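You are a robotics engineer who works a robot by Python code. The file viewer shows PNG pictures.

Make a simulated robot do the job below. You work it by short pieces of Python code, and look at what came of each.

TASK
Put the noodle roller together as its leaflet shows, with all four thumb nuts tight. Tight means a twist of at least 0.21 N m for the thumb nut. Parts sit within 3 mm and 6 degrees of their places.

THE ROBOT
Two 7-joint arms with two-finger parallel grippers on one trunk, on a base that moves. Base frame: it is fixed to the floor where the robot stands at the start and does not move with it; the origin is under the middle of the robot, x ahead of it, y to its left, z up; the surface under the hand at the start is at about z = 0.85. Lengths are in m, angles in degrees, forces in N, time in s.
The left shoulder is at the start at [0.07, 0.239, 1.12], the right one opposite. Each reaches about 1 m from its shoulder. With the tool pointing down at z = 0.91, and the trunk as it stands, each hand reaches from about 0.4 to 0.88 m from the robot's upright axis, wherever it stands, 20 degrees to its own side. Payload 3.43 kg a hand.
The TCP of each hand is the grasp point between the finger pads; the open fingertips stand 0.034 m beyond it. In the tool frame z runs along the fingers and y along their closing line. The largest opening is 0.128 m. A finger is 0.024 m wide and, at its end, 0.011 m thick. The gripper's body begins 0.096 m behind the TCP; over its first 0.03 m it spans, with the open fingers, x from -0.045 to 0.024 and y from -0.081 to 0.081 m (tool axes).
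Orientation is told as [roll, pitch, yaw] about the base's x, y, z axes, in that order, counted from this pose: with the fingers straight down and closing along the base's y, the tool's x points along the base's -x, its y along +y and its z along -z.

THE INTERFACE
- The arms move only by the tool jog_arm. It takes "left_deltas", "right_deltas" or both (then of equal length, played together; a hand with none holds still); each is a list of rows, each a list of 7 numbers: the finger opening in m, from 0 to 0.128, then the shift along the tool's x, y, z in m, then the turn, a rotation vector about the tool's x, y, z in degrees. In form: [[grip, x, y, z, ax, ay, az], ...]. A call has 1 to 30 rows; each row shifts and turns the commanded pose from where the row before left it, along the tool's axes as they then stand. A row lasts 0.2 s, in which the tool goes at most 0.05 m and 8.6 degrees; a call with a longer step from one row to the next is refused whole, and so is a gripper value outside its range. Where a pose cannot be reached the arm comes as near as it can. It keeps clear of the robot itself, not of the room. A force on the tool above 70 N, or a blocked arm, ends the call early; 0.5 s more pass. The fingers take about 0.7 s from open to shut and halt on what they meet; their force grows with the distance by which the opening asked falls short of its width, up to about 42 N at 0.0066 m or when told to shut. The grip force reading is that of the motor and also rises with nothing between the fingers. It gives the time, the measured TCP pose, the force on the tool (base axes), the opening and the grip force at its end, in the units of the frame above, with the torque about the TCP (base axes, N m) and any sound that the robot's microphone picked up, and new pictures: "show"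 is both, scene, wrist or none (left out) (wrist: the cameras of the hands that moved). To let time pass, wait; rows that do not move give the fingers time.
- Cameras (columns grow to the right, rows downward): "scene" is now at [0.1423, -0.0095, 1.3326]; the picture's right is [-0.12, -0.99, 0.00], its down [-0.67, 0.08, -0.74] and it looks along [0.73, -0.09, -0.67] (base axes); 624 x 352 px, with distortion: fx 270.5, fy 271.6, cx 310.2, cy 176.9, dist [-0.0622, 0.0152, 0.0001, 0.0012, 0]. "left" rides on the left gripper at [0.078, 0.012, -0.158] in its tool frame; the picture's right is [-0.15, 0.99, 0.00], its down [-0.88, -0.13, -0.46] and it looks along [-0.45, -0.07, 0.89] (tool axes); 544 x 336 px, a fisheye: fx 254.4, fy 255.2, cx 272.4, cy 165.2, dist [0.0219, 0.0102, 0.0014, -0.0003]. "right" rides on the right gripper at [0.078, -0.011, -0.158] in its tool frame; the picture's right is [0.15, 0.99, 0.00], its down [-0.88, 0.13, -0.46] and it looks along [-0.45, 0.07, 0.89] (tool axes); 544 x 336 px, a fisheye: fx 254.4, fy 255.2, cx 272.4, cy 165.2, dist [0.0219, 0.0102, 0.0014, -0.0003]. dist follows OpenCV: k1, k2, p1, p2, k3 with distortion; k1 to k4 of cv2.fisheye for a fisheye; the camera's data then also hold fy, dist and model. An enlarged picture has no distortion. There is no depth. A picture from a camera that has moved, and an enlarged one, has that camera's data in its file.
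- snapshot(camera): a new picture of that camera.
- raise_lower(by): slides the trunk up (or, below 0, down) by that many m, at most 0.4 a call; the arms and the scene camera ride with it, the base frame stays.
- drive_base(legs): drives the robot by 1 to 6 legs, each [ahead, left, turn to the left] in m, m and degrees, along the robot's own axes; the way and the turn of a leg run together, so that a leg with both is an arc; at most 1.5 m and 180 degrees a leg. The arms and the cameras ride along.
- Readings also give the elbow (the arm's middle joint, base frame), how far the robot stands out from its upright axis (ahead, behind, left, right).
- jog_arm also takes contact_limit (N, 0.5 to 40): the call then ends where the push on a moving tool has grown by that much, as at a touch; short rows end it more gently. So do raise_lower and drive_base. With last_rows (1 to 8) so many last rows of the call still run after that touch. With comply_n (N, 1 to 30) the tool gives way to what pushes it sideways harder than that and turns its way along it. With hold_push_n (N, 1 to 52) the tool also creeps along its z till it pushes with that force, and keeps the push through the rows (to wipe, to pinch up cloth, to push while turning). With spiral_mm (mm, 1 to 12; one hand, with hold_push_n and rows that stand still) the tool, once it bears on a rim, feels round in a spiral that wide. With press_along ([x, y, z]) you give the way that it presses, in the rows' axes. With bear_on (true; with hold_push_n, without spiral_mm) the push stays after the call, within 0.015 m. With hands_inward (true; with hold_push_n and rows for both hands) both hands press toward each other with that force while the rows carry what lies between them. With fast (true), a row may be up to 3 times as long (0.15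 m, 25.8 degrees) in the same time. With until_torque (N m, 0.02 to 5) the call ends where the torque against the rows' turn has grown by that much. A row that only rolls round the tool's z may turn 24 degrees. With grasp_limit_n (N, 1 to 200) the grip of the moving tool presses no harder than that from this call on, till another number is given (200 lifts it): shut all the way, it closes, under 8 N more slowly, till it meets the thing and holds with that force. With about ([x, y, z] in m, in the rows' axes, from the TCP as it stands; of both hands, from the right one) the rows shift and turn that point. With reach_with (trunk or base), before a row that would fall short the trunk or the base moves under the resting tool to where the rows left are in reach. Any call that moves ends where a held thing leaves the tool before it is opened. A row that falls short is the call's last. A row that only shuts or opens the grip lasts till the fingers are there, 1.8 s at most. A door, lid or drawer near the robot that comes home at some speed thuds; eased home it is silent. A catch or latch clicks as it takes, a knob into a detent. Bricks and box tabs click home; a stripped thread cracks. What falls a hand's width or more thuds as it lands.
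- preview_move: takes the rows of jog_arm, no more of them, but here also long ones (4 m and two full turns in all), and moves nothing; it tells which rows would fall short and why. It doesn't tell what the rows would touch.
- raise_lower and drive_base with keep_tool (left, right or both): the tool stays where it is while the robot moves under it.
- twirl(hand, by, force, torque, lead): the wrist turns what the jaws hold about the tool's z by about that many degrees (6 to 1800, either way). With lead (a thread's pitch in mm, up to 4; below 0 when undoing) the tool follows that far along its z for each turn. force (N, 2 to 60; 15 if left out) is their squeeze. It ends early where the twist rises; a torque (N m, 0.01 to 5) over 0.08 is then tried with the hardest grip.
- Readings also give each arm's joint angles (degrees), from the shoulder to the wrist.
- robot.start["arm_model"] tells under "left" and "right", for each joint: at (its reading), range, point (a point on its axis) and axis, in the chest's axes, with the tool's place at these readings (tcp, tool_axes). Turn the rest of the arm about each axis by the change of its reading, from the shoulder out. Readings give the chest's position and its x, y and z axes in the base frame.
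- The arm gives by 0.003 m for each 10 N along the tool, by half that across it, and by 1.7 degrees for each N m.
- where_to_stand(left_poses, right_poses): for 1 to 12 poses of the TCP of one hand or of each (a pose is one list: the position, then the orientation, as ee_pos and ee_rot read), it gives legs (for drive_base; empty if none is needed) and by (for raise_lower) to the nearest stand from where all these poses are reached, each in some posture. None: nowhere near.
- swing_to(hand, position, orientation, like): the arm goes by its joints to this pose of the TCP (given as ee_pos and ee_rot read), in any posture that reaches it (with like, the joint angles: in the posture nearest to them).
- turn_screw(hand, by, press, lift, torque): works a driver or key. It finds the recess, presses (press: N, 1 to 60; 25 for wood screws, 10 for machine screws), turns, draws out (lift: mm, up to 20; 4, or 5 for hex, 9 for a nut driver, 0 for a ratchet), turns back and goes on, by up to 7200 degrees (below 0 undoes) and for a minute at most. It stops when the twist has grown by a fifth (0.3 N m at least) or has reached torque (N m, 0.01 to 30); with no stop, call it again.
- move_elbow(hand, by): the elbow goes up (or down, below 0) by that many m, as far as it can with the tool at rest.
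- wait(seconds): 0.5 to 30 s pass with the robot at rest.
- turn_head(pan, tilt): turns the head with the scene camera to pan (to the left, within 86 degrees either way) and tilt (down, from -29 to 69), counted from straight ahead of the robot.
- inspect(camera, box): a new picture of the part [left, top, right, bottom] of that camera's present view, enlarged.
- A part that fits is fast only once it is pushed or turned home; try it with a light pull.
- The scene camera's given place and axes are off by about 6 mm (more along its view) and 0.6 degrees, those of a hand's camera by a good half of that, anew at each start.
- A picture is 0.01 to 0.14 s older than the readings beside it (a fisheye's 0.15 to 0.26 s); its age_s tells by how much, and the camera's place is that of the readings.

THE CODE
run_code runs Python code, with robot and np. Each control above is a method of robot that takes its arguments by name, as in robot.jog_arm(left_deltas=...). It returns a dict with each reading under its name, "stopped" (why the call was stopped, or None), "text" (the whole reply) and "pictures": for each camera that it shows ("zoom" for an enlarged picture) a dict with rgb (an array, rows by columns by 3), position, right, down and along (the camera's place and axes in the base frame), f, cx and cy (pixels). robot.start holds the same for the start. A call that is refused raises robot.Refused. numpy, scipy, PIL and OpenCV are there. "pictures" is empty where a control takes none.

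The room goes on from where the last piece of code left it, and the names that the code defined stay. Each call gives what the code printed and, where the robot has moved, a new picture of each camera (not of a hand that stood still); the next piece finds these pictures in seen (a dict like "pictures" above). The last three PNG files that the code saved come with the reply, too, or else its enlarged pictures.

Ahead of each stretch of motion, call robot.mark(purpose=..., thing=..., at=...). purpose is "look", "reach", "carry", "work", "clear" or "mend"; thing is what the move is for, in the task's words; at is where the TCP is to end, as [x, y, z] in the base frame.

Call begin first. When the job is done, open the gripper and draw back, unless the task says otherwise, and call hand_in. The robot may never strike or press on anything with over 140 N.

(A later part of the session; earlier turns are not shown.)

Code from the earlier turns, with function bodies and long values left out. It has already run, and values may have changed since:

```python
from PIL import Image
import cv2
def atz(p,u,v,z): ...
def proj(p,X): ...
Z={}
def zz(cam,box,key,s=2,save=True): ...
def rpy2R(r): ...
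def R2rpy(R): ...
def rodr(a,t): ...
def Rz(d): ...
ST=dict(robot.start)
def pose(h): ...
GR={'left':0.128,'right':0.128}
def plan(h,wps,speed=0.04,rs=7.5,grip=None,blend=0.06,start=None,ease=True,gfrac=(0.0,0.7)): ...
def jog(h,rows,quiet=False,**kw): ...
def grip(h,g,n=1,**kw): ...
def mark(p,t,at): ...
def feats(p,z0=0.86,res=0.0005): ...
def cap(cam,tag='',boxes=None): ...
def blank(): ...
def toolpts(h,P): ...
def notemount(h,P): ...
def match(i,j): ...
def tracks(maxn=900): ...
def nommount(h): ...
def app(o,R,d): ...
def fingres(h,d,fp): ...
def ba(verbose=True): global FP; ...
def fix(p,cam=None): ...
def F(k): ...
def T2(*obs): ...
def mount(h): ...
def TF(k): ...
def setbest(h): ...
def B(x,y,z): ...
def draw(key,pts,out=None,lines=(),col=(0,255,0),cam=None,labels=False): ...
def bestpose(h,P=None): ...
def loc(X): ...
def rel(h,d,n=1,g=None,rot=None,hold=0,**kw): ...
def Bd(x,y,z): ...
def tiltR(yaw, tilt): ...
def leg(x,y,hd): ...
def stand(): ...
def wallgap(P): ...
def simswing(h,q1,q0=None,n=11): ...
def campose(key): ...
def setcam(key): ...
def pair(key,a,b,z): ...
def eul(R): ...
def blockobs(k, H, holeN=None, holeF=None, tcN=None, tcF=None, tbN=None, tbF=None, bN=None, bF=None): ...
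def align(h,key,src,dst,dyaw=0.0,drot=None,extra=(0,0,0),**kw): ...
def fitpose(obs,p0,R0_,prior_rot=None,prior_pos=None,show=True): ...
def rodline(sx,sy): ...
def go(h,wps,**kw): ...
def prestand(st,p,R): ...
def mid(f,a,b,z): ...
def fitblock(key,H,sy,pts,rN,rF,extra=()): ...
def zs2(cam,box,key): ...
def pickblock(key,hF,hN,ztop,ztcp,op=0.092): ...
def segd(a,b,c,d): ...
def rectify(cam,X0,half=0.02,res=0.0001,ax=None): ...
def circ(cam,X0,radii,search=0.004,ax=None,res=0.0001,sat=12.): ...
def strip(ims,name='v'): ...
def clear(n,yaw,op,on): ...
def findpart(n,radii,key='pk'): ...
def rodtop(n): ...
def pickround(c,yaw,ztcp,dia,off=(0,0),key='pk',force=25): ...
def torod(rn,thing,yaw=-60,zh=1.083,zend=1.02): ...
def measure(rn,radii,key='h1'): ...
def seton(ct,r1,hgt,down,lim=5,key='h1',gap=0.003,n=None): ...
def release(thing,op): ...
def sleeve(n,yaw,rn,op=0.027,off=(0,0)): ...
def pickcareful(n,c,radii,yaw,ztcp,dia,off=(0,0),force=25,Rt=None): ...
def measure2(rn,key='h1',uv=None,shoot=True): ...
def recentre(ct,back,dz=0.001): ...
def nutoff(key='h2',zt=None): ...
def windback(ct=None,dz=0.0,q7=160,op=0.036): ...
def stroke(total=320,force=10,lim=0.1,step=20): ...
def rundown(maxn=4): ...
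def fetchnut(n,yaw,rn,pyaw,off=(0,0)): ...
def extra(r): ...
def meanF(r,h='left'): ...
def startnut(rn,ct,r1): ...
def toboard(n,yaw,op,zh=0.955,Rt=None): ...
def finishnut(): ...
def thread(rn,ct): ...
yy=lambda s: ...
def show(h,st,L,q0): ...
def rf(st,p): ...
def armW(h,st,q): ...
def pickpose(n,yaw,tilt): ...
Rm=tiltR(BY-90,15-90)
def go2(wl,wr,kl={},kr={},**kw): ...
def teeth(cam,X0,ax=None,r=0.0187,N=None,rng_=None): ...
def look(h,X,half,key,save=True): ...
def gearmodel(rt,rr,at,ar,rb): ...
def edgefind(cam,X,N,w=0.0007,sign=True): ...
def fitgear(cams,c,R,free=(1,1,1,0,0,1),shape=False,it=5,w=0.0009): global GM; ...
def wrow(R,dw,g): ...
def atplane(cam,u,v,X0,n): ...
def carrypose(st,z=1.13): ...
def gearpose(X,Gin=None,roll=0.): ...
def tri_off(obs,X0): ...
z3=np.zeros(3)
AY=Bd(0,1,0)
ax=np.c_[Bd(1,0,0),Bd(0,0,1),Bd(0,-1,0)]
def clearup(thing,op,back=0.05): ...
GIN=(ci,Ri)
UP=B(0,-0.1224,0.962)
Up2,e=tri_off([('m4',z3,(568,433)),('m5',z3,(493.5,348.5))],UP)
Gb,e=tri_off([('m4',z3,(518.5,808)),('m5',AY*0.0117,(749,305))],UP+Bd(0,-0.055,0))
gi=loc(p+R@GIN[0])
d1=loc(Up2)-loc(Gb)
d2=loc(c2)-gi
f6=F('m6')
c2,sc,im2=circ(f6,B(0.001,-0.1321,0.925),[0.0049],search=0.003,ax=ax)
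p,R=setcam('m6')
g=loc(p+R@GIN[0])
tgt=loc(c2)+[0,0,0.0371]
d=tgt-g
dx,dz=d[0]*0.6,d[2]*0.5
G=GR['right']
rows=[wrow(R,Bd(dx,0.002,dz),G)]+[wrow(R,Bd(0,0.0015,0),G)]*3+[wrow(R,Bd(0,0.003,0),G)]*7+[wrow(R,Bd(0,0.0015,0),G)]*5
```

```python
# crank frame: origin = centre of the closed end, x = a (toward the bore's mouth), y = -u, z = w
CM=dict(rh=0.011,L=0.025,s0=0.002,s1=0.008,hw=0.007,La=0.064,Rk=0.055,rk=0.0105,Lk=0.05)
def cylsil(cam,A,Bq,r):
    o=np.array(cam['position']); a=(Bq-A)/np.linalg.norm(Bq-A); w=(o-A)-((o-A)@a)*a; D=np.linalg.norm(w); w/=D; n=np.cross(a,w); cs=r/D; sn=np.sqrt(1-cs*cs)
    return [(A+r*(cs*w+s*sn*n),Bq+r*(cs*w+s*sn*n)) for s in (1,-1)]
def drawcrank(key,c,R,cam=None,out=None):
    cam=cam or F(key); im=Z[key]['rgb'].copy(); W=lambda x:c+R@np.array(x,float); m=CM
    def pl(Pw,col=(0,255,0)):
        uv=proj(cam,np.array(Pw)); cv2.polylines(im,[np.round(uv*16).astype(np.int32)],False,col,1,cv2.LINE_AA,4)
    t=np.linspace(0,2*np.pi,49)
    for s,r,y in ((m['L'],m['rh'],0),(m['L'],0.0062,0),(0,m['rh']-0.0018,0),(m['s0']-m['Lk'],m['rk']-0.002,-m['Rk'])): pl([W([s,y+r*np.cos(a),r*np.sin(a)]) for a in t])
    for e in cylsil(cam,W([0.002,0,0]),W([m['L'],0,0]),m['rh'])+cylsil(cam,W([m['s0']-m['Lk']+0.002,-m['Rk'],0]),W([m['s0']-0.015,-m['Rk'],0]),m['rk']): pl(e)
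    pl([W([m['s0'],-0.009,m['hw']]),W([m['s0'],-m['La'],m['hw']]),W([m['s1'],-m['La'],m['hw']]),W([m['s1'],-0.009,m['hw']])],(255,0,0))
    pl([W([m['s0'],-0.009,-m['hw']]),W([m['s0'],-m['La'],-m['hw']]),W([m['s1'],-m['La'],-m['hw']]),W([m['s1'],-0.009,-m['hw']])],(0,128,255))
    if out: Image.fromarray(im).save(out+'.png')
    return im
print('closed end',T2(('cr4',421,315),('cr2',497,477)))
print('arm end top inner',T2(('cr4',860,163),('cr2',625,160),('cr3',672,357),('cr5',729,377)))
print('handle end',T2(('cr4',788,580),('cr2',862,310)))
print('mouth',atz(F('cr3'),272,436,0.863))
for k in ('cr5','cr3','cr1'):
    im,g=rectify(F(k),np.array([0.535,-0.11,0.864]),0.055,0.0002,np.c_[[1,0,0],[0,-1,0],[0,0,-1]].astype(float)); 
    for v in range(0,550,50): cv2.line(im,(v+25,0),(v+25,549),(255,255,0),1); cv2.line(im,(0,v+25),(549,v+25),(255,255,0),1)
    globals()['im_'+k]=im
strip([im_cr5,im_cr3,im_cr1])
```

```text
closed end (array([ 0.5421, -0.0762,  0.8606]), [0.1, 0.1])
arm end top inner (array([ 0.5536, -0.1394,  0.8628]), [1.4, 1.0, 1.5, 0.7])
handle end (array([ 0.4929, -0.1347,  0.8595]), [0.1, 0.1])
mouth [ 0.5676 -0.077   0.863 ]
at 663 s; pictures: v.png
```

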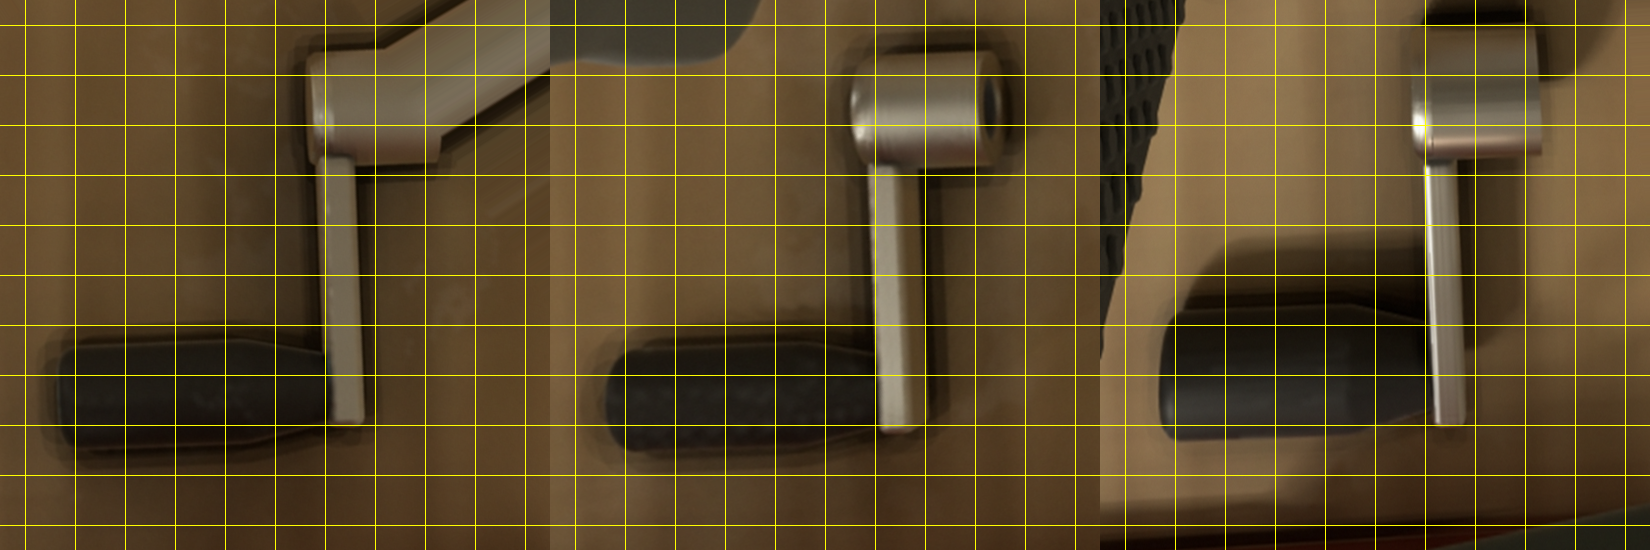

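```python
zz('scene',[0,140,230,335],'cw'); f=F('cw')
zz('scene',[170,70,380,240],'lw')
st=stand(); qL=np.array(ST['left_joint angles'])
CC=np.array([0.5422,-0.0762,0.8632]); CR=Rz(2.5)@rodr([1,0,0],np.radians(0.8))
def toolInCrank(lean,u0,w0,s=0.0052,side=1):
    """tool pose in crank frame; body leans toward the hub by lean; camera on the upper side if side=1"""
    l=np.radians(lean); z=-np.array([0,np.sin(l),np.cos(l)]); x=side*np.array([0,-np.cos(l),np.sin(l)]); R=np.c_[x,np.cross(z,x),z]
    apex=np.array([s,-u0,w0]); return apex-R@np.array([-0.012*side,0,0.034]),R
CRm=np.c_[Bd(0,1,0),Bd(0,0,1),Bd(1,0,0)]; print(np.linalg.det(CRm))
HOME=B(0.0005,-0.1072-0.026,0.9255)
for lean,u0,w0 in ((60,39.6e-3,-8.3e-3),(50,0.033,-0.009),(45,0.0285,-0.0095)):
    t,Rt=toolInCrank(lean,u0,w0); print('lean',lean,R2rpy(CR@Rt).round(0),R2rpy(CRm@Rt).round(0))
    L=[('pick',CC+CR@t,CR@Rt),('pre',HOME+Bd(0,-0.035,0)+CRm@t,CRm@Rt),('home',HOME+CRm@t,CRm@Rt)]
    for q0 in (qL,[90,10,-90,100,90,-90,-90],[60,30,-60,100,60,-60,-120]): show('left',st[:3],L,q0); print()
```

```text
1.0
lean 60 [ 0. 59. 93.] [   0.  -30. -176.]
   pick 0.0 [  89.   49. -139.   92.    2.   43. -131.] elb [0.34 0.21 1.26] wr [0.54 0.11 1.  ] 0.58
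   pre 0.0 [  90.  -11. -122.   69.  132.  -74. -122.] elb [ 0.53 -0.18  1.27] wr [ 0.68 -0.43  1.11] 0.671
   home 0.2 [  91.   -6. -123.   74.  131.  -72. -123.] elb [ 0.53 -0.14  1.28] wr [ 0.68 -0.4   1.11] 0.654

   pick 0.0 [  91.   47. -144.   92.    9.   43. -136.] elb [0.36 0.2  1.27] wr [0.54 0.11 1.  ] 0.58
   pre 0.2 [  73.   -5.  -94.   69.  103.  -93. -112.] elb [ 0.52 -0.14  1.17] wr [ 0.68 -0.43  1.11] 0.67
   home 0.1 [  74.   -1.  -94.   74.  103.  -93. -112.] elb [ 0.52 -0.11  1.17] wr [ 0.68 -0.4   1.11] 0.654

   pick 0.1 [  91.   47. -144.   92.    9.   43. -136.] elb [0.36 0.2  1.27] wr [0.54 0.11 1.  ] 0.58
   pre 0.0 [  64.   -6.  -79.   69.   89. -104. -111.] elb [ 0.5  -0.15  1.11] wr [ 0.68 -0.43  1.11] 0.67
   home 0.1 [  64.   -1.  -79.   74.   90. -105. -111.] elb [ 0.49 -0.12  1.11] wr [ 0.68 -0.4   1.11] 0.654

lean 50 [ 0. 49. 92.] [   0.  -40. -176.]
   pick 0.1 [  80.   56. -117.   98.  -38.   40.  -96.] elb [0.3  0.23 1.23] wr [0.54 0.09 1.04] 0.554
   pre 0.1 [  85.  -13. -121.   56.  138.  -86. -129.] elb [ 0.53 -0.19  1.24] wr [ 0.72 -0.43  1.09] 0.707
   home 0.0 [  86.   -8. -122.   62.  137.  -84. -130.] elb [ 0.53 -0.16  1.25] wr [ 0.72 -0.4   1.09] 0.692

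   pick 0.0 [  96.   47. -144.   98.   -6.   33. -121.] elb [0.36 0.2  1.3 ] wr [0.54 0.09 1.04] 0.554
   pre 0.1 [  72.   -9.  -93.   56.  110. -100. -120.] elb [ 0.51 -0.17  1.16] wr [ 0.72 -0.43  1.09] 0.707
   home 0.0 [  72.   -4.  -93.   62.  110. -100. -119.] elb [ 0.51 -0.13  1.16] wr [ 0.72 -0.4   1.09] 0.692

   pick 0.0 [  96.   47. -144.   98.   -6.   33. -121.] elb [0.36 0.2  1.3 ] wr [0.54 0.09 1.04] 0.554
   pre 0.1 [  65.   -9.  -79.   56.   96. -109. -118.] elb [ 0.5  -0.18  1.12] wr [ 0.72 -0.43  1.09] 0.707
   home 0.0 [  65.   -4.  -79.   62.   97. -109. -117.] elb [ 0.5  -0.14  1.12] wr [ 0.72 -0.4   1.09] 0.692

lean 45 [ 0. 44. 92.] [   0.  -45. -176.]
   pick 0.0 [  76.   57. -109.  101.  -53.   42.  -82.] elb [0.29 0.24 1.22] wr [0.54 0.08 1.06] 0.542
   pre 0.0 [  82.  -15. -121.   49.  140.  -92. -132.] elb [ 0.52 -0.21  1.22] wr [ 0.74 -0.43  1.08] 0.724
   home 0.1 [  84.  -10. -122.   55.  140.  -90. -132.] elb [ 0.53 -0.17  1.23] wr [ 0.73 -0.39  1.08] 0.709

   pick 0.0 [  98.   47. -144.  101.  -16.   30. -111.] elb [0.36 0.2  1.31] wr [0.54 0.08 1.06] 0.542
   pre 0.0 [  71.  -11.  -93.   49.  112. -104. -123.] elb [ 0.51 -0.19  1.15] wr [ 0.74 -0.43  1.08] 0.724
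   home 0.1 [  71.   -6.  -93.   55.  113. -104. -122.] elb [ 0.51 -0.15  1.15] wr [ 0.73 -0.39  1.08] 0.709

   pick 0.0 [  98.   47. -144.  101.  -16.   30. -111.] elb [0.36 0.2  1.31] wr [0.54 0.08 1.06] 0.542
   pre 0.2 [  65.  -12.  -79.   49.   99. -111. -121.] elb [ 0.5  -0.19  1.12] wr [ 0.74 -0.43  1.08] 0.724
   home 0.1 [  65.   -6.  -79.   55.  100. -112. -120.] elb [ 0.5  -0.16  1.12] wr [ 0.73 -0.39  1.08] 0.709
at 663 s; pictures: cw.png, lw.png
```

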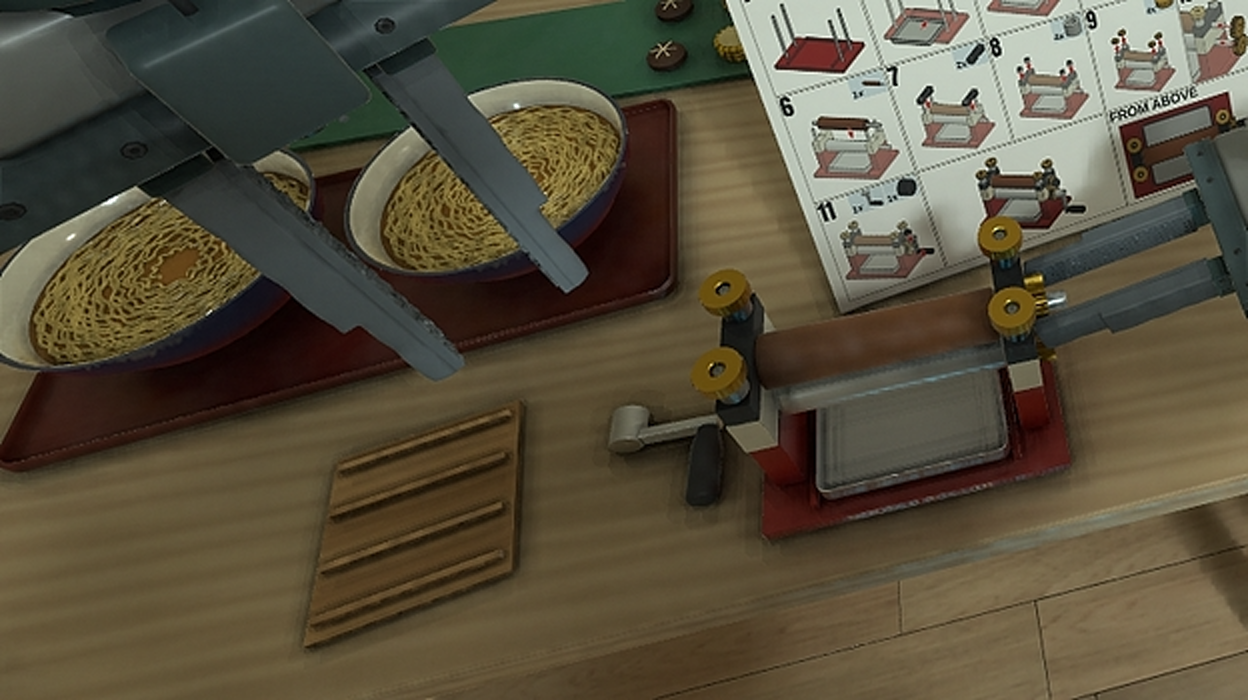

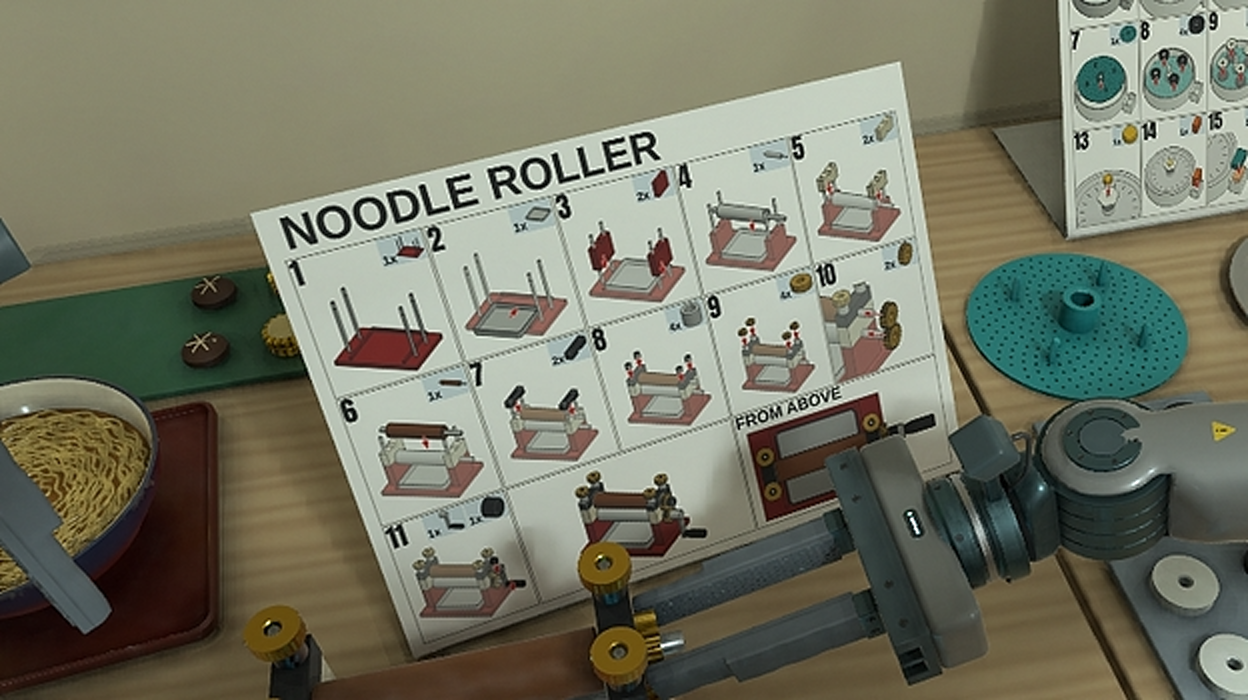

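```python
Rh=rodr(AY,np.radians(-90))@Rm; print(Rh.round(2))
HP=B(0,-0.19,1.06); HOFF=np.array([-0.002,0,0.015])
Rp=rpy2R([0,0,-87.5]); gp=CC+Rz(2.5)@np.array([0.0052,-0.032,0]); gp[2]=0.888
Lh=HP+Bd(0.032,0.0052,0.025)
show('left',st[:3],[('pick',gp,Rp),('hand',Lh,rpy2R([0,0,3.7]))],qL)
show('right',st[:3],[('wait',HP-Rh@HOFF+Bd(0,-0.06,0),Rh),('take',HP-Rh@HOFF,Rh)],np.array(ST['right_joint angles'])+[0,0,0,0,0,0,0])
p,R=setbest('right'); pl,Rl=setbest('left')
wr=[(p+Bd(0,-0.045,0.004),None),(HP-Rh@HOFF+Bd(0,-0.06,0),Rh)]
wl=[(gp+[-0.01,0.01,0.20],Rp),(gp+[0,0,0.035],Rp)]
go('right',wr,pv=True,speed=0.03,blend=0.02); go('left',wl,pv=True,speed=0.035)
```

```text
[[-0.98  0.    0.2 ]
 [ 0.2   0.    0.98]
 [ 0.    1.   -0.  ]]
   pick 0.0 [ 106.   27. -144.  114.   85.  -42.  -15.] elb [0.45 0.1  1.38] wr [ 0.55 -0.11  1.12] 0.476
   hand 0.0 [ 133.  -20. -135.   94.  150.  -43.   61.] elb [ 0.43 -0.26  1.55] wr [ 0.58 -0.46  1.32] 0.572
   wait 0.0 [ -14.   54.   -1.  125.  -46.   41. -169.] elb [ 0.22 -0.96  1.04] wr [ 0.5  -0.77  1.06] 0.419
   take 0.0 [  -3.   58.  -19.  129.  -48.   27. -169.] elb [ 0.27 -0.96  1.05] wr [ 0.5  -0.71  1.06] 0.397
15 every row is in reach
14 every row is in reach
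at 663 s; pictures: scene
```

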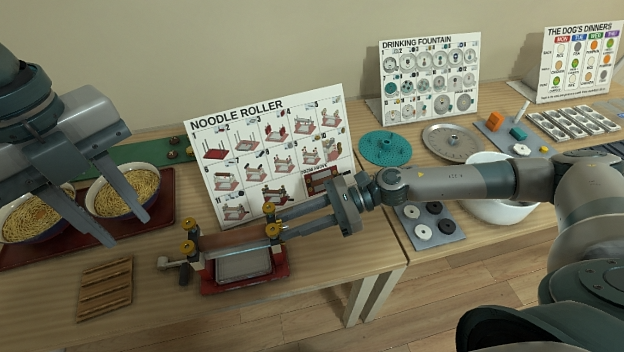

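```python
qR=np.array(ST['right_joint angles'])
tL=np.array([0.0052,-0.032,0.025]); RLc=Rz(-2.5)@Rp   # left tool in the crank's frame
for phi,HP in ((25,B(-0.02,-0.18,1.06)),(35,B(-0.04,-0.17,1.06)),(30,B(-0.03,-0.175,1.065))):
    Ch=rodr(AY,np.radians(phi-90))@CRm; Rh=rodr(AY,np.radians(phi-90))@Rm
    print(phi); show('left',st[:3],[('hand',HP+Ch@tL,Ch@RLc)],[106,27,-144,114,85,-42,-15])
    show('right',st[:3],[('wait',HP-Rh@HOFF+Bd(0,-0.06,0),Rh),('take',HP-Rh@HOFF,Rh)],qR)
```

```text
25
   hand 0.0 [ 112.  -11. -124.   78.  148.  -72.   58.] elb [ 0.51 -0.19  1.43] wr [ 0.67 -0.45  1.28] 0.637
   wait 0.0 [  -6.   76.  -23.  130.  -20.   25. -169.] elb [ 0.28 -1.02  1.17] wr [ 0.49 -0.76  1.09] 0.39
   take 0.0 [  11.   70.  -40.  134.  -40.   15. -150.] elb [ 0.32 -1.    1.13] wr [ 0.48 -0.71  1.09] 0.368
35
   hand 0.0 [ 109.  -11. -126.   76.  155.  -78.   53.] elb [ 0.52 -0.18  1.41] wr [ 0.68 -0.43  1.26] 0.647
   wait 0.0 [   2.   80.  -34.  134.  -15.   21. -165.] elb [ 0.29 -1.02  1.2 ] wr [ 0.47 -0.76  1.1 ] 0.37
   take 0.0 [  20.   73.  -51.  138.  -44.   11. -137.] elb [ 0.33 -1.    1.15] wr [ 0.47 -0.7   1.1 ] 0.348
30
   hand 0.0 [ 111.  -11. -125.   77.  152.  -76.   55.] elb [ 0.51 -0.18  1.42] wr [ 0.67 -0.44  1.28] 0.642
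   wait 0.0 [  -1.   79.  -29.  133.  -15.   22. -169.] elb [ 0.29 -1.02  1.19] wr [ 0.48 -0.76  1.1 ] 0.377
   take 0.0 [  16.   72.  -45.  136.  -42.   13. -143.] elb [ 0.32 -1.    1.15] wr [ 0.48 -0.7   1.1 ] 0.355
at 663 s; pictures: none, as the robot has not moved
```

```python
phi=35; HP=B(-0.008,-0.18,1.03); Ch=rodr(AY,np.radians(phi-90))@CRm; Rh=rodr(AY,np.radians(phi-90))@Rm
show('left',st[:3],[('hand',HP+Ch@tL,Ch@RLc)],[106,27,-144,114,85,-42,-15])
show('right',st[:3],[('wait',HP-Rh@HOFF+Bd(0,-0.05,0),Rh),('take',HP-Rh@HOFF,Rh)],qR)
WAIT=HP-Rh@HOFF+Bd(0,-0.05,0)
mark('clear','gear',WAIT); grip('right',0.05,quiet=True)
mark('reach','crank',gp)
wr=[(p+Bd(0,-0.045,0.004),None),(WAIT,Rh)]
go2(wl,wr,kl=dict(speed=0.035,grip=0.018),kr=dict(speed=0.022,rs=6,blend=0.02,grip=0.036,gfrac=(0.5,0.9)))
look('left',CC+[0.0,-0.025,0],60,'ck1'); look('scene',CC+[0,-0.03,0.01],22,'ck2')
```

```text
hand 0.0 [ 104.  -14. -127.   65.  153.  -82.   50.] elb [ 0.52 -0.2   1.37] wr [ 0.71 -0.44  1.23] 0.682
   wait 0.0 [   8.   75.  -38.  127.  -22.   24. -159.] elb [ 0.3  -1.01  1.16] wr [ 0.5  -0.75  1.07] 0.409
   take 0.0 [  17.   69.  -47.  130.  -38.   17. -144.] elb [ 0.33 -0.99  1.13] wr [ 0.5  -0.7   1.07] 0.393
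left t 666.7 pos [0.5468, -0.1085, 0.9238] rot [-0.3, -0.1, -87.4] F [-0.3, 0.5, -0.5] T [-0.01, 0.0, 0.0] open 0.0182 gf 0.0 
   q [98.0, 38.3, -123.3, 118.0, 82.0, -62.0, -17.6] elbow [0.4145, 0.1584, 1.3237] stopped None
right t 666.7 pos [0.5405, -0.5229, 1.032] rot [80.0, 33.8, -14.1] F [0.0, 0.2, 0.1] T [0.03, 0.04, -0.04] open 0.0364 gf 0.1 
   q [6.0, 74.3, -36.6, 127.1, -22.8, 24.8, -159.3] elbow [0.3014, -1.0096, 1.1612] stopped None
   TEXT: ["left joints allow a turn about the tool's z of: [150.0, -190.0]", "right joints allow a turn about the tool's z of: [360.0, -60.0]"]
at 667 s; pictures: scene, right, left, ck1.png, ck2.png
```

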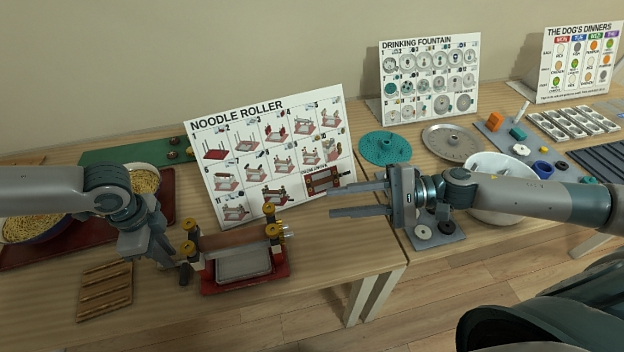

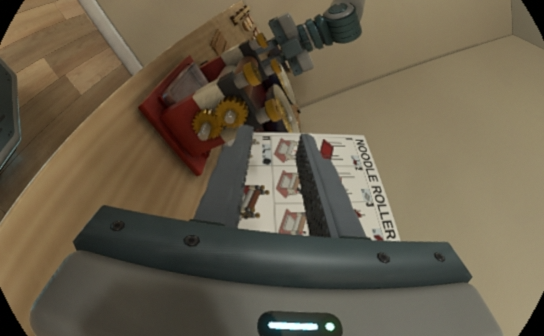

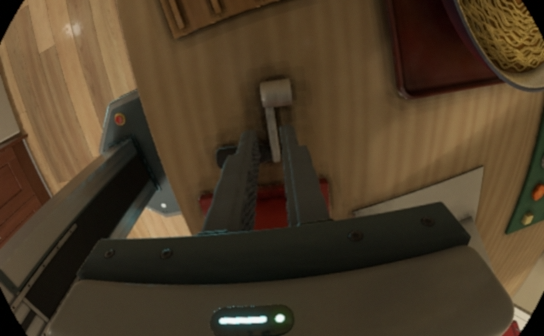

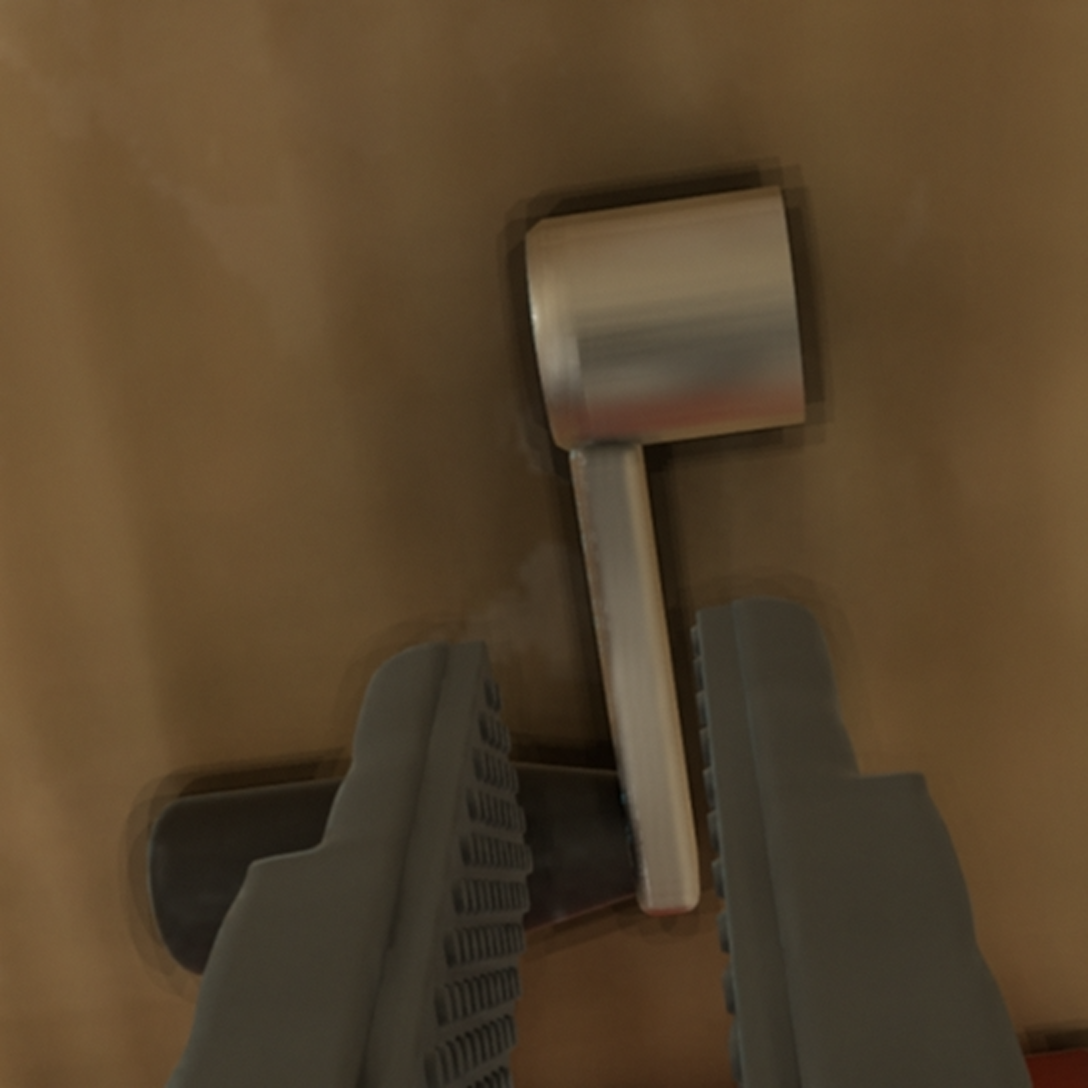

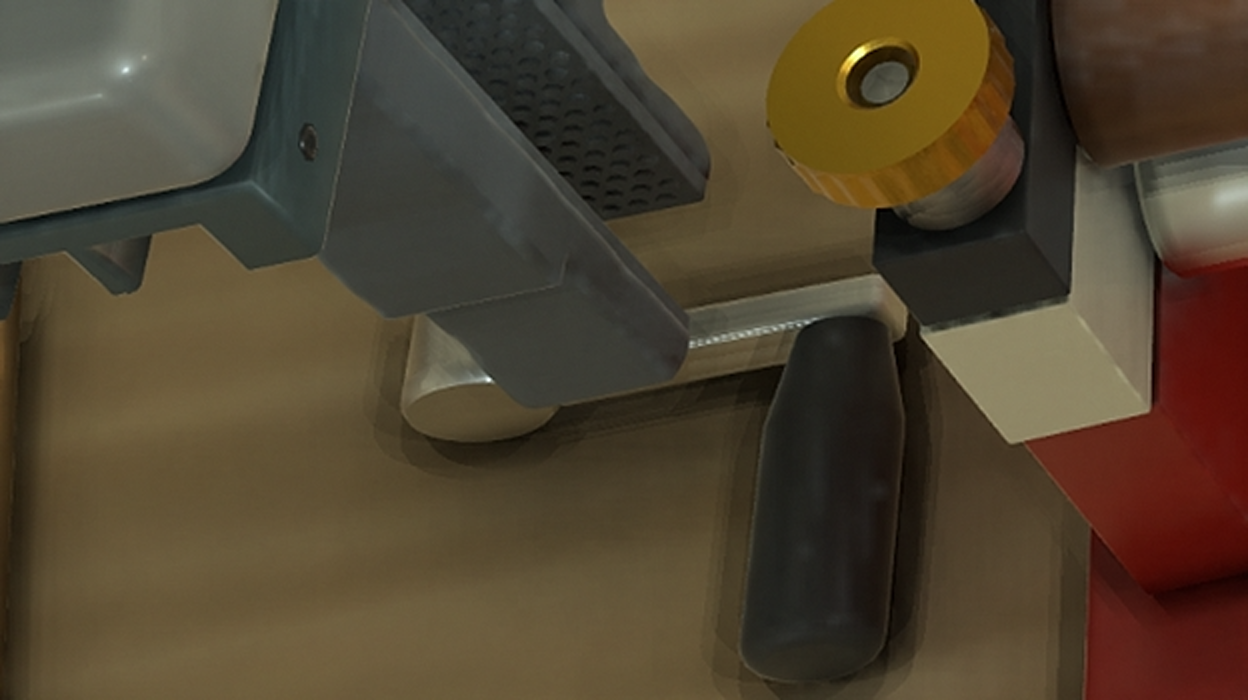

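```python
f=F('ck1'); zc=0.8622
a1,a2=atz(f,543,220,zc),atz(f,780,186,zc); b1,b2=atz(f,645,444,zc),atz(f,805,421,zc)
e1,e2=atz(f,570,455,zc+0.004),atz(f,640,900,zc+0.004); e3,e4=atz(f,641,447,zc+0.004),atz(f,699,898,zc+0.004)
hd=lambda a,b: np.degrees(np.arctan2((b-a)[1],(b-a)[0]))
print('hub edges',a1,a2,b1,b2,hd(a1,a2),hd(b1,b2),'dia',np.linalg.norm(a2-b2)); print('arm',e1,e2,e3,e4,hd(e1,e2)+90,hd(e3,e4)+90,np.linalg.norm(e1-e3),np.linalg.norm(e2-e4))
print('closed',atz(f,534,335,zc),'handle edge',atz(f,515,761,zc),atz(f,175,798,zc),atz(f,150,880,zc))
mouth=(a2+b2)/2; ha=(hd(e1,e2)+hd(e3,e4))/2+90; A_=Rz(ha)
CM.update(rh=0.0112,L=0.0262,s0=0.0016,s1=0.0084,hw=0.005,La=0.0635,Rk=0.0578,rk=0.0104,Lk=0.0535)
CC=mouth-A_[:,0]*CM['L']; print(CC,ha, A_.T@((e1+e2+e3+e4)/4-CC))
drawcrank('ck1',CC,A_@rodr([1,0,0],np.radians(0.8)),out='a'); drawcrank('ck2',CC,A_@rodr([1,0,0],np.radians(0.8)),out='b'); drawcrank('cr2',CC,A_@rodr([1,0,0],np.radians(0.8)),out='c')
```

```text
hub edges [ 0.5451 -0.0655  0.8622] [ 0.5683 -0.0646  0.8622] [ 0.5529 -0.0885  0.8622] [ 0.5694 -0.0877  0.8622] 2.207515482722529 2.61528066353486 dia 0.023087612722573588
arm [ 0.5453 -0.0878  0.8662] [ 0.5476 -0.1384  0.8662] [ 0.5526 -0.0877  0.8662] [ 0.5541 -0.1388  0.8662] 2.508127873217475 1.7820645875639798 0.007207233337242632 0.006592007662142015
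closed [ 0.5429 -0.0764  0.8622] handle edge [ 0.5353 -0.122   0.8622] [ 0.4972 -0.1227  0.8622] [ 0.4924 -0.1324  0.8622]
[ 0.5427 -0.0772  0.8622] 2.1450962303907204 [ 0.0059 -0.0363  0.004 ]
at 667 s; pictures: a.png, b.png, c.png
```

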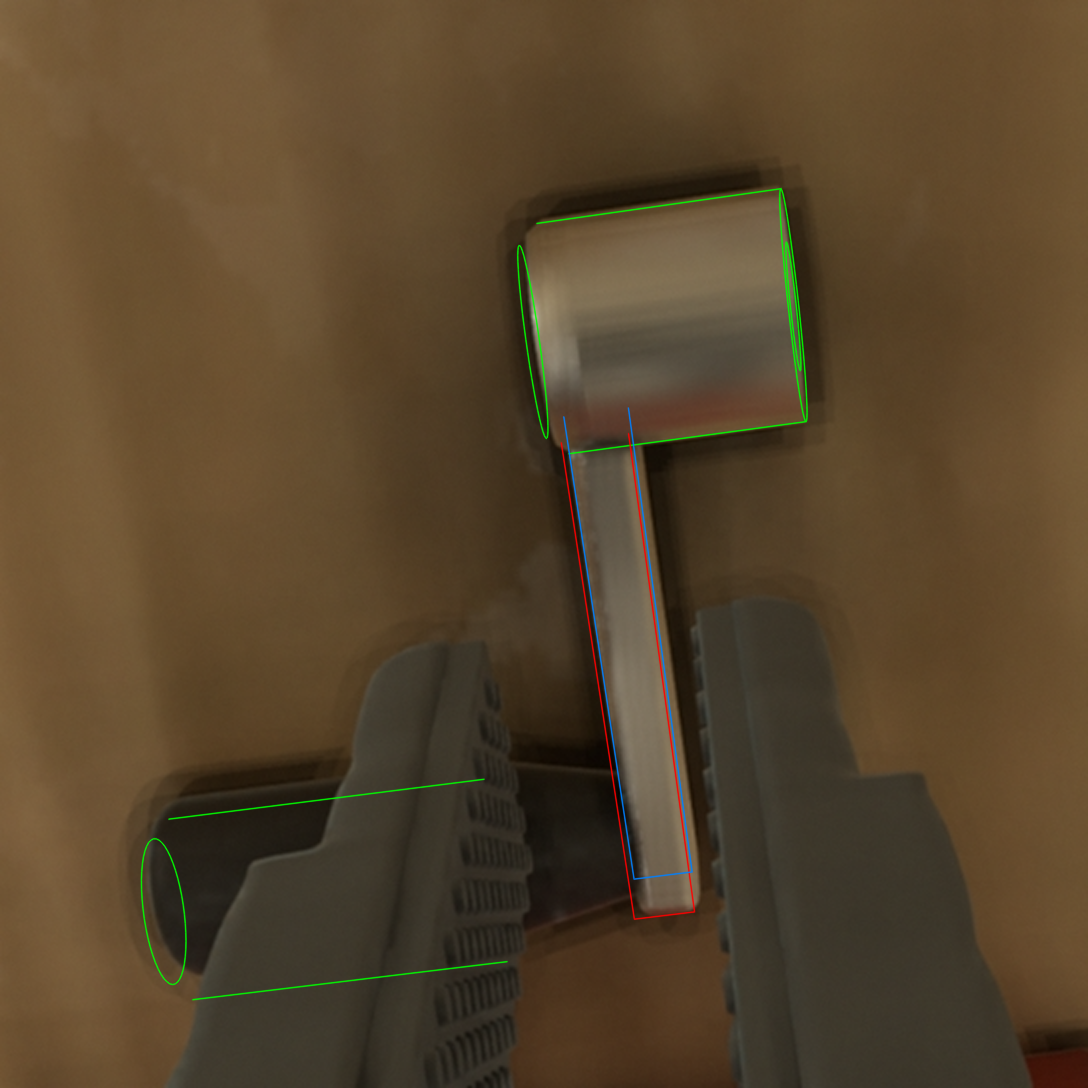

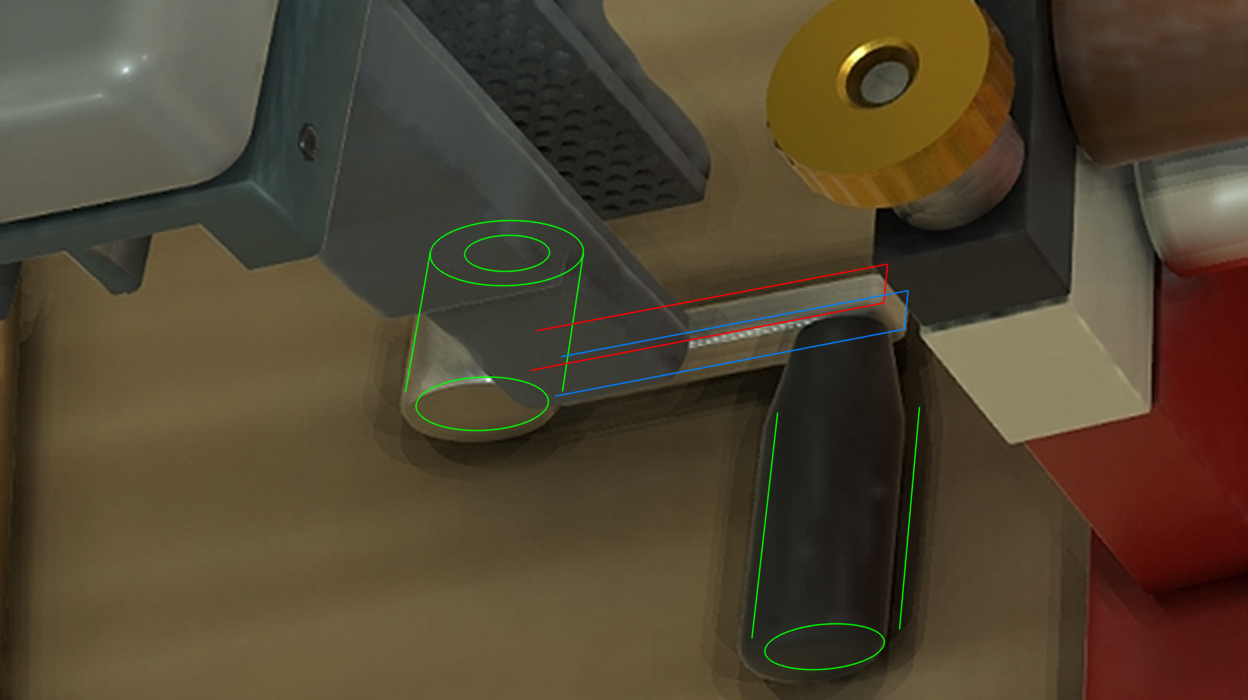

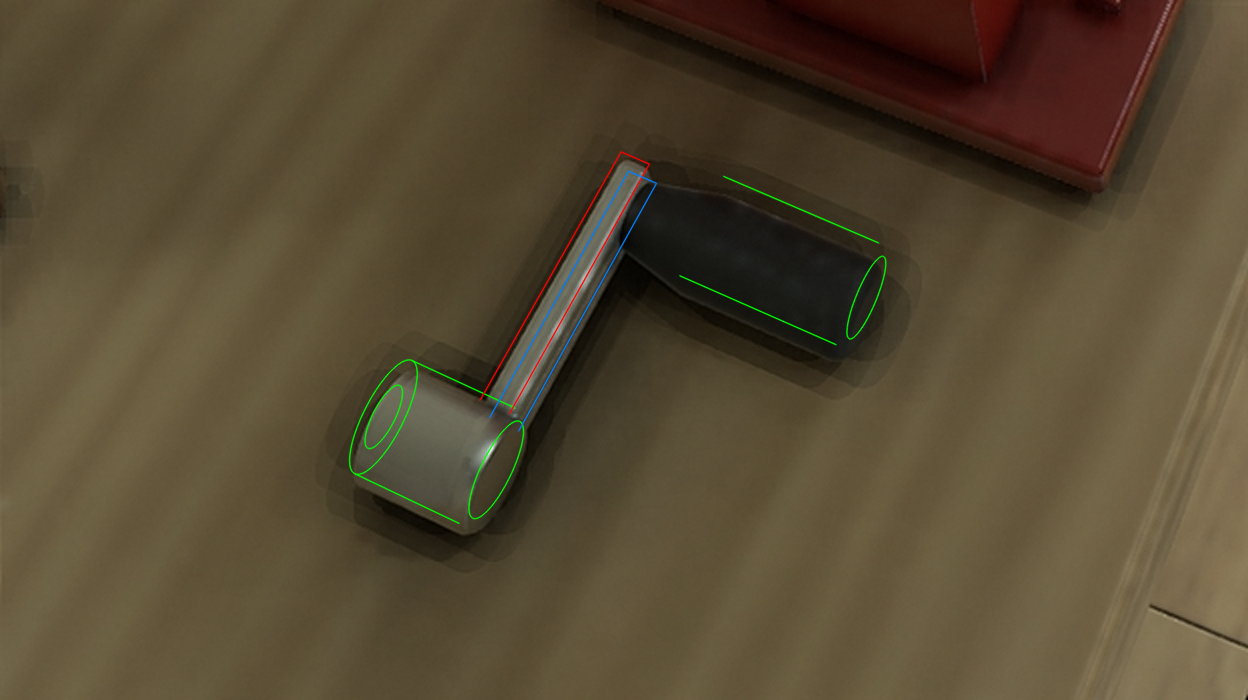

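```python
CM.update(L=0.0256,s0=0.0017,s1=0.0085,La=0.0628,Rk=0.0556,Lk=0.053); zc=0.8612
mouth=(atz(f,780,186,zc)+atz(f,805,421,zc))/2; ha=2.3; A_=Rz(ha); CC=mouth-A_[:,0]*CM['L']
gp=CC+A_@np.array([0.0052,-0.030,0]); gp[2]=0.8872
p,R=setcam('ck1'); d=gp-p; print(d, R2rpy(R))
G=GR['left']
rows=[wrow(R,[d[0],d[1],-0.004],G)]+[wrow(R,[0,0,(d[2]+0.007)/6],G)]*6+[wrow(R,[0,0,-0.0015],G)]*2
r=jog('left',rows,contact_limit=3); assert not r['stopped']
grip('left',0.0,grasp_limit_n=200)
look('left',CC+[0.0,-0.025,0],65,'ck3')
tf=TF('ck3'); p,R=campose('ck3'); cin=R.T@(CC-p); Rin=R.T@A_@rodr([1,0,0],np.radians(0.8)); print(cin); drawcrank('ck3',cin,Rin,cam=tf,out='ck3')
```

```text
[ 0.0023  0.0024 -0.0364] [ -0.2717  -0.1625 -87.3623]
left t 669.2 pos [0.5485, -0.1041, 0.8867] rot [-0.3, -0.1, -87.4] F [0.2, 0.2, -0.7] T [0.01, -0.01, 0.03] open 0.0182 gf 0.1 
   q [93.7, 37.7, -124.1, 115.2, 78.3, -60.0, -17.7] elbow [0.414, 0.1551, 1.2941] stopped None
   TEXT: ["left joints allow a turn about the tool's z of: [150.0, -190.0]"]
left t 669.7 pos [0.5486, -0.1045, 0.8867] rot [-0.4, -0.1, -87.4] F [-0.5, 0.8, -0.1] T [0.0, -0.01, 0.0] open 0.0062 gf 41.9 
   q [93.7, 37.6, -124.1, 115.1, 78.3, -60.0, -17.7] elbow [0.419, 0.1559, 1.2993] stopped None
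   TEXT: ["left joints allow a turn about the tool's z of: [150.0, -190.0]"]
[ 0.0287 -0.0026  0.0257]
at 670 s; pictures: scene, left, ck3.png
```

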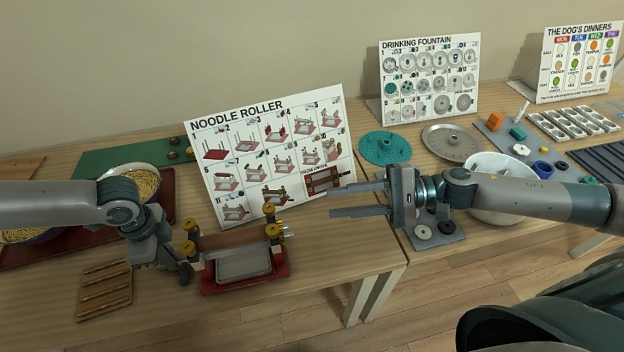

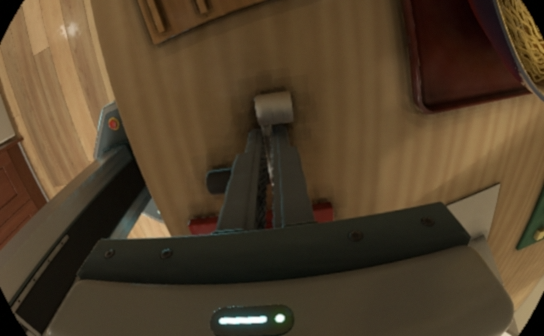

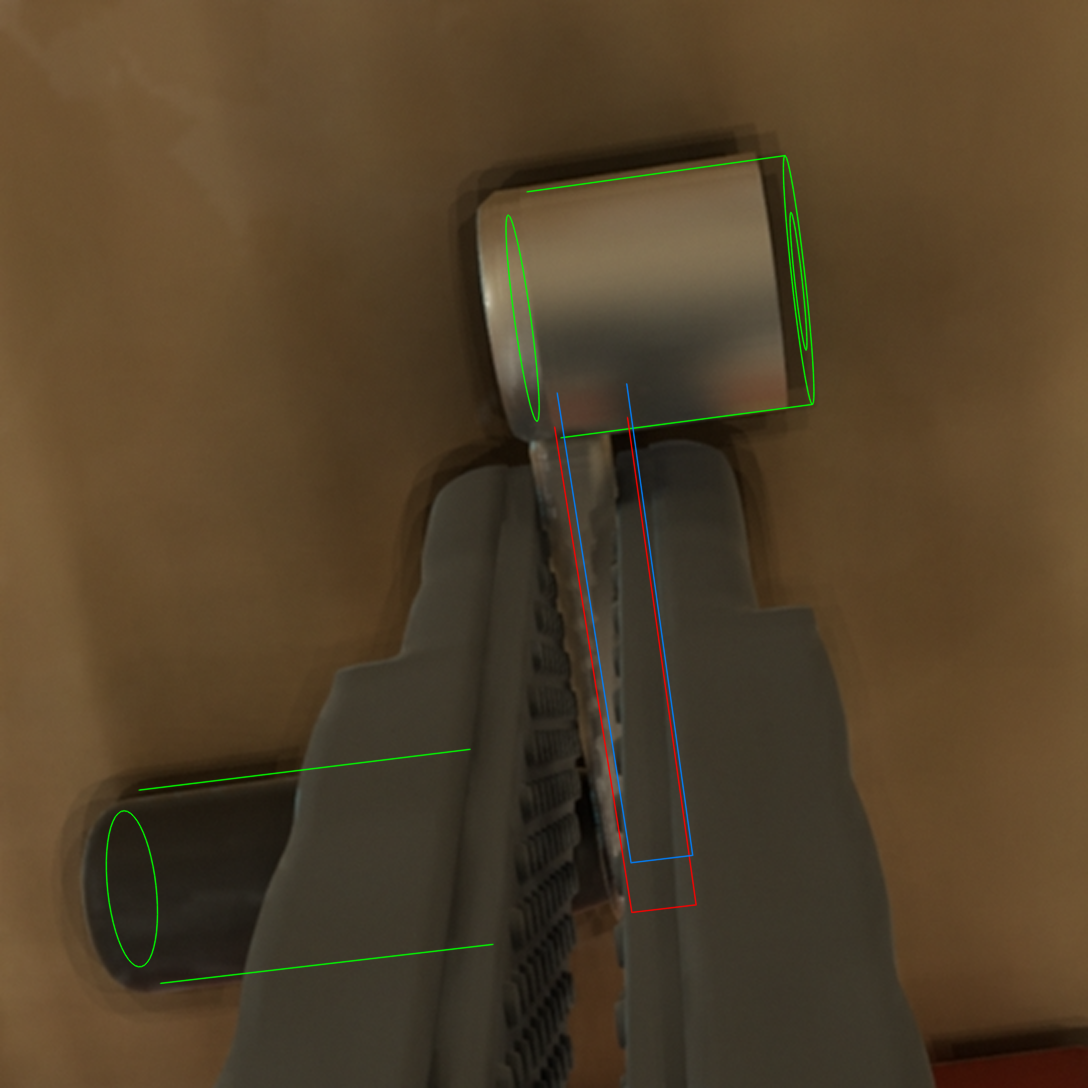

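```python
cin=np.array([0.0291,-0.0050,0.0256]); Rin=np.c_[[0,1,0],[1,0,0],[0,0,-1]].astype(float)@rodr([1,0,0],np.radians(0.8))
RLh=Ch@Rin.T; pLh=HP-RLh@cin
p,R=setbest('left')
wl=[(p+[0,0.005,0.10],rpy2R([0,0,-82])),(np.array([0.555,-0.15,1.10]),rpy2R([0,0,-55])),(B(0.03,-0.07,1.105),rodr(AY,np.radians(14))@rpy2R([0,0,0])),(pLh,RLh)]
s,out=plan('left',wl,speed=0.035,blend=0.04)
CP=np.array([[x,y,z] for x,y in ((0,0.011),(0.0256,0.011),(0.0256,-0.011),(0.008,-0.066),(-0.051,-0.066),(-0.051,-0.045),(0,-0.03)) for z in (-0.011,0.011)])
def boxd(Pw):
    L=np.array([loc(x) for x in Pw]); lo=np.array([-0.044,-0.135,0.85]); hi=np.array([0.044,0.102,1.012]); return np.linalg.norm(np.maximum(0,np.maximum(lo-L,L-hi)),axis=1).min()
pr,Rr=pose('right'); RF=np.array([[x,y,z] for x in(-.012,.012) for y in (-.03,.03) for z in (0.034,0,-0.04,-0.09)])@Rr.T+pr
for g_,q_,R_ in out:
    Pw=(CP@Rin.T+cin)@R_.T+q_; print(q_.round(3),round(boxd(Pw),3),round(np.linalg.norm(Pw[:,None]-RF[None],axis=2).min(),3))
go('left',wl,speed=0.035,blend=0.04,pv=True)
```

```text
[ 0.548 -0.104  0.902] 0.034 0.366
[ 0.548 -0.103  0.935] 0.034 0.356
[ 0.548 -0.102  0.968] 0.033 0.348
[ 0.549 -0.108  1.   ] 0.024 0.335
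[ 0.551 -0.119  1.03 ] 0.007 0.317
[ 0.553 -0.132  1.06 ] 0.011 0.299
[ 0.554 -0.149  1.085] 0.036 0.278
[ 0.556 -0.169  1.097] 0.048 0.255
[ 0.558 -0.191  1.101] 0.051 0.23
[ 0.56  -0.216  1.102] 0.051 0.204
[ 0.562 -0.241  1.102] 0.05 0.18
[ 0.564 -0.266  1.103] 0.05 0.157
[ 0.566 -0.291  1.104] 0.05 0.135
[ 0.568 -0.315  1.104] 0.049 0.115
[ 0.57  -0.339  1.101] 0.045 0.093
[ 0.572 -0.367  1.09 ] 0.033 0.067
[ 0.574 -0.395  1.073] 0.013 0.042
[ 0.576 -0.422  1.054] 0.008 0.021
[ 0.577 -0.443  1.04 ] 0.013 0.03
[ 0.578 -0.451  1.035] 0.02 0.034
20 every row is in reach
at 670 s; pictures: scene
```

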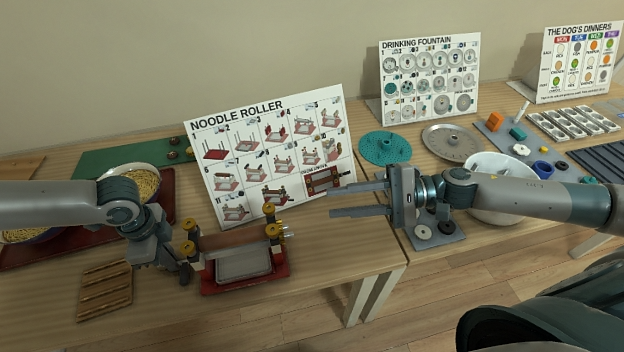

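```python
wl=[(p+[0,0.012,0.205],rpy2R([0,0,-72])),(B(0.04,-0.135,1.10),rodr(AY,np.radians(24))@rpy2R([0,0,3.7])),(pLh,RLh)]
s,out=plan('left',wl,speed=0.035,blend=0.04); m=[]
for g_,q_,R_ in out:
    Pw=(CP@Rin.T+cin)@R_.T+q_; m.append((boxd(Pw),np.linalg.norm(Pw[:,None]-RF[None],axis=2).min()))
m=np.array(m); print(m.round(3).T); assert m.min()>0.018
mark('carry','crank',pLh)
go('left',wl,speed=0.035,blend=0.04)
look('left',toolpts('left',cin)[0]+Bd(0,-0.02,0),70,'h1'); look('right',HP,55,'h2'); look('scene',HP+Bd(0,-0.015,0),30,'h3')
```

```text
[[0.034 0.034 0.033 0.033 0.033 0.036 0.04  0.043 0.041 0.041 0.041 0.041 0.041 0.041 0.041 0.041 0.04  0.029 0.019 0.018 0.02 ]
 [0.365 0.355 0.348 0.344 0.343 0.342 0.328 0.301 0.268 0.236 0.205 0.176 0.148 0.121 0.097 0.071 0.049 0.026 0.018 0.029 0.034]]
Traceback (most recent call last):
  File "code160", line 6, in <module>
    m=np.array(m); print(m.round(3).T); assert m.min()>0.018
                                               ^^^^^^^^^^^^^
AssertionError
at 670 s; pictures: none, as the robot has not moved
```

```python
wl[1]=(B(0.04,-0.128,1.10),wl[1][1])
mark('carry','crank',pLh)
go('left',wl,speed=0.035,blend=0.04)
look('left',toolpts('left',cin)[0]+Bd(0,-0.02,0),70,'h1'); look('right',HP,55,'h2'); look('scene',HP+Bd(0,-0.015,0),30,'h3')
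```

```text
left t 674.4 pos [0.5778, -0.451, 1.0337] rot [-0.2, 33.8, 3.5] F [0.6, -0.4, -0.4] T [0.02, -0.01, 0.01] open 0.0062 gf 42.0 
   q [97.5, -9.1, -112.8, 69.0, 137.2, -85.6, 60.7] elbow [0.5356, -0.1651, 1.3342] stopped None
   TEXT: ["left joints allow a turn about the tool's z of: [240.0, -120.0]"]
at 674 s; pictures: scene, left, h1.png, h2.png, h3.png
```

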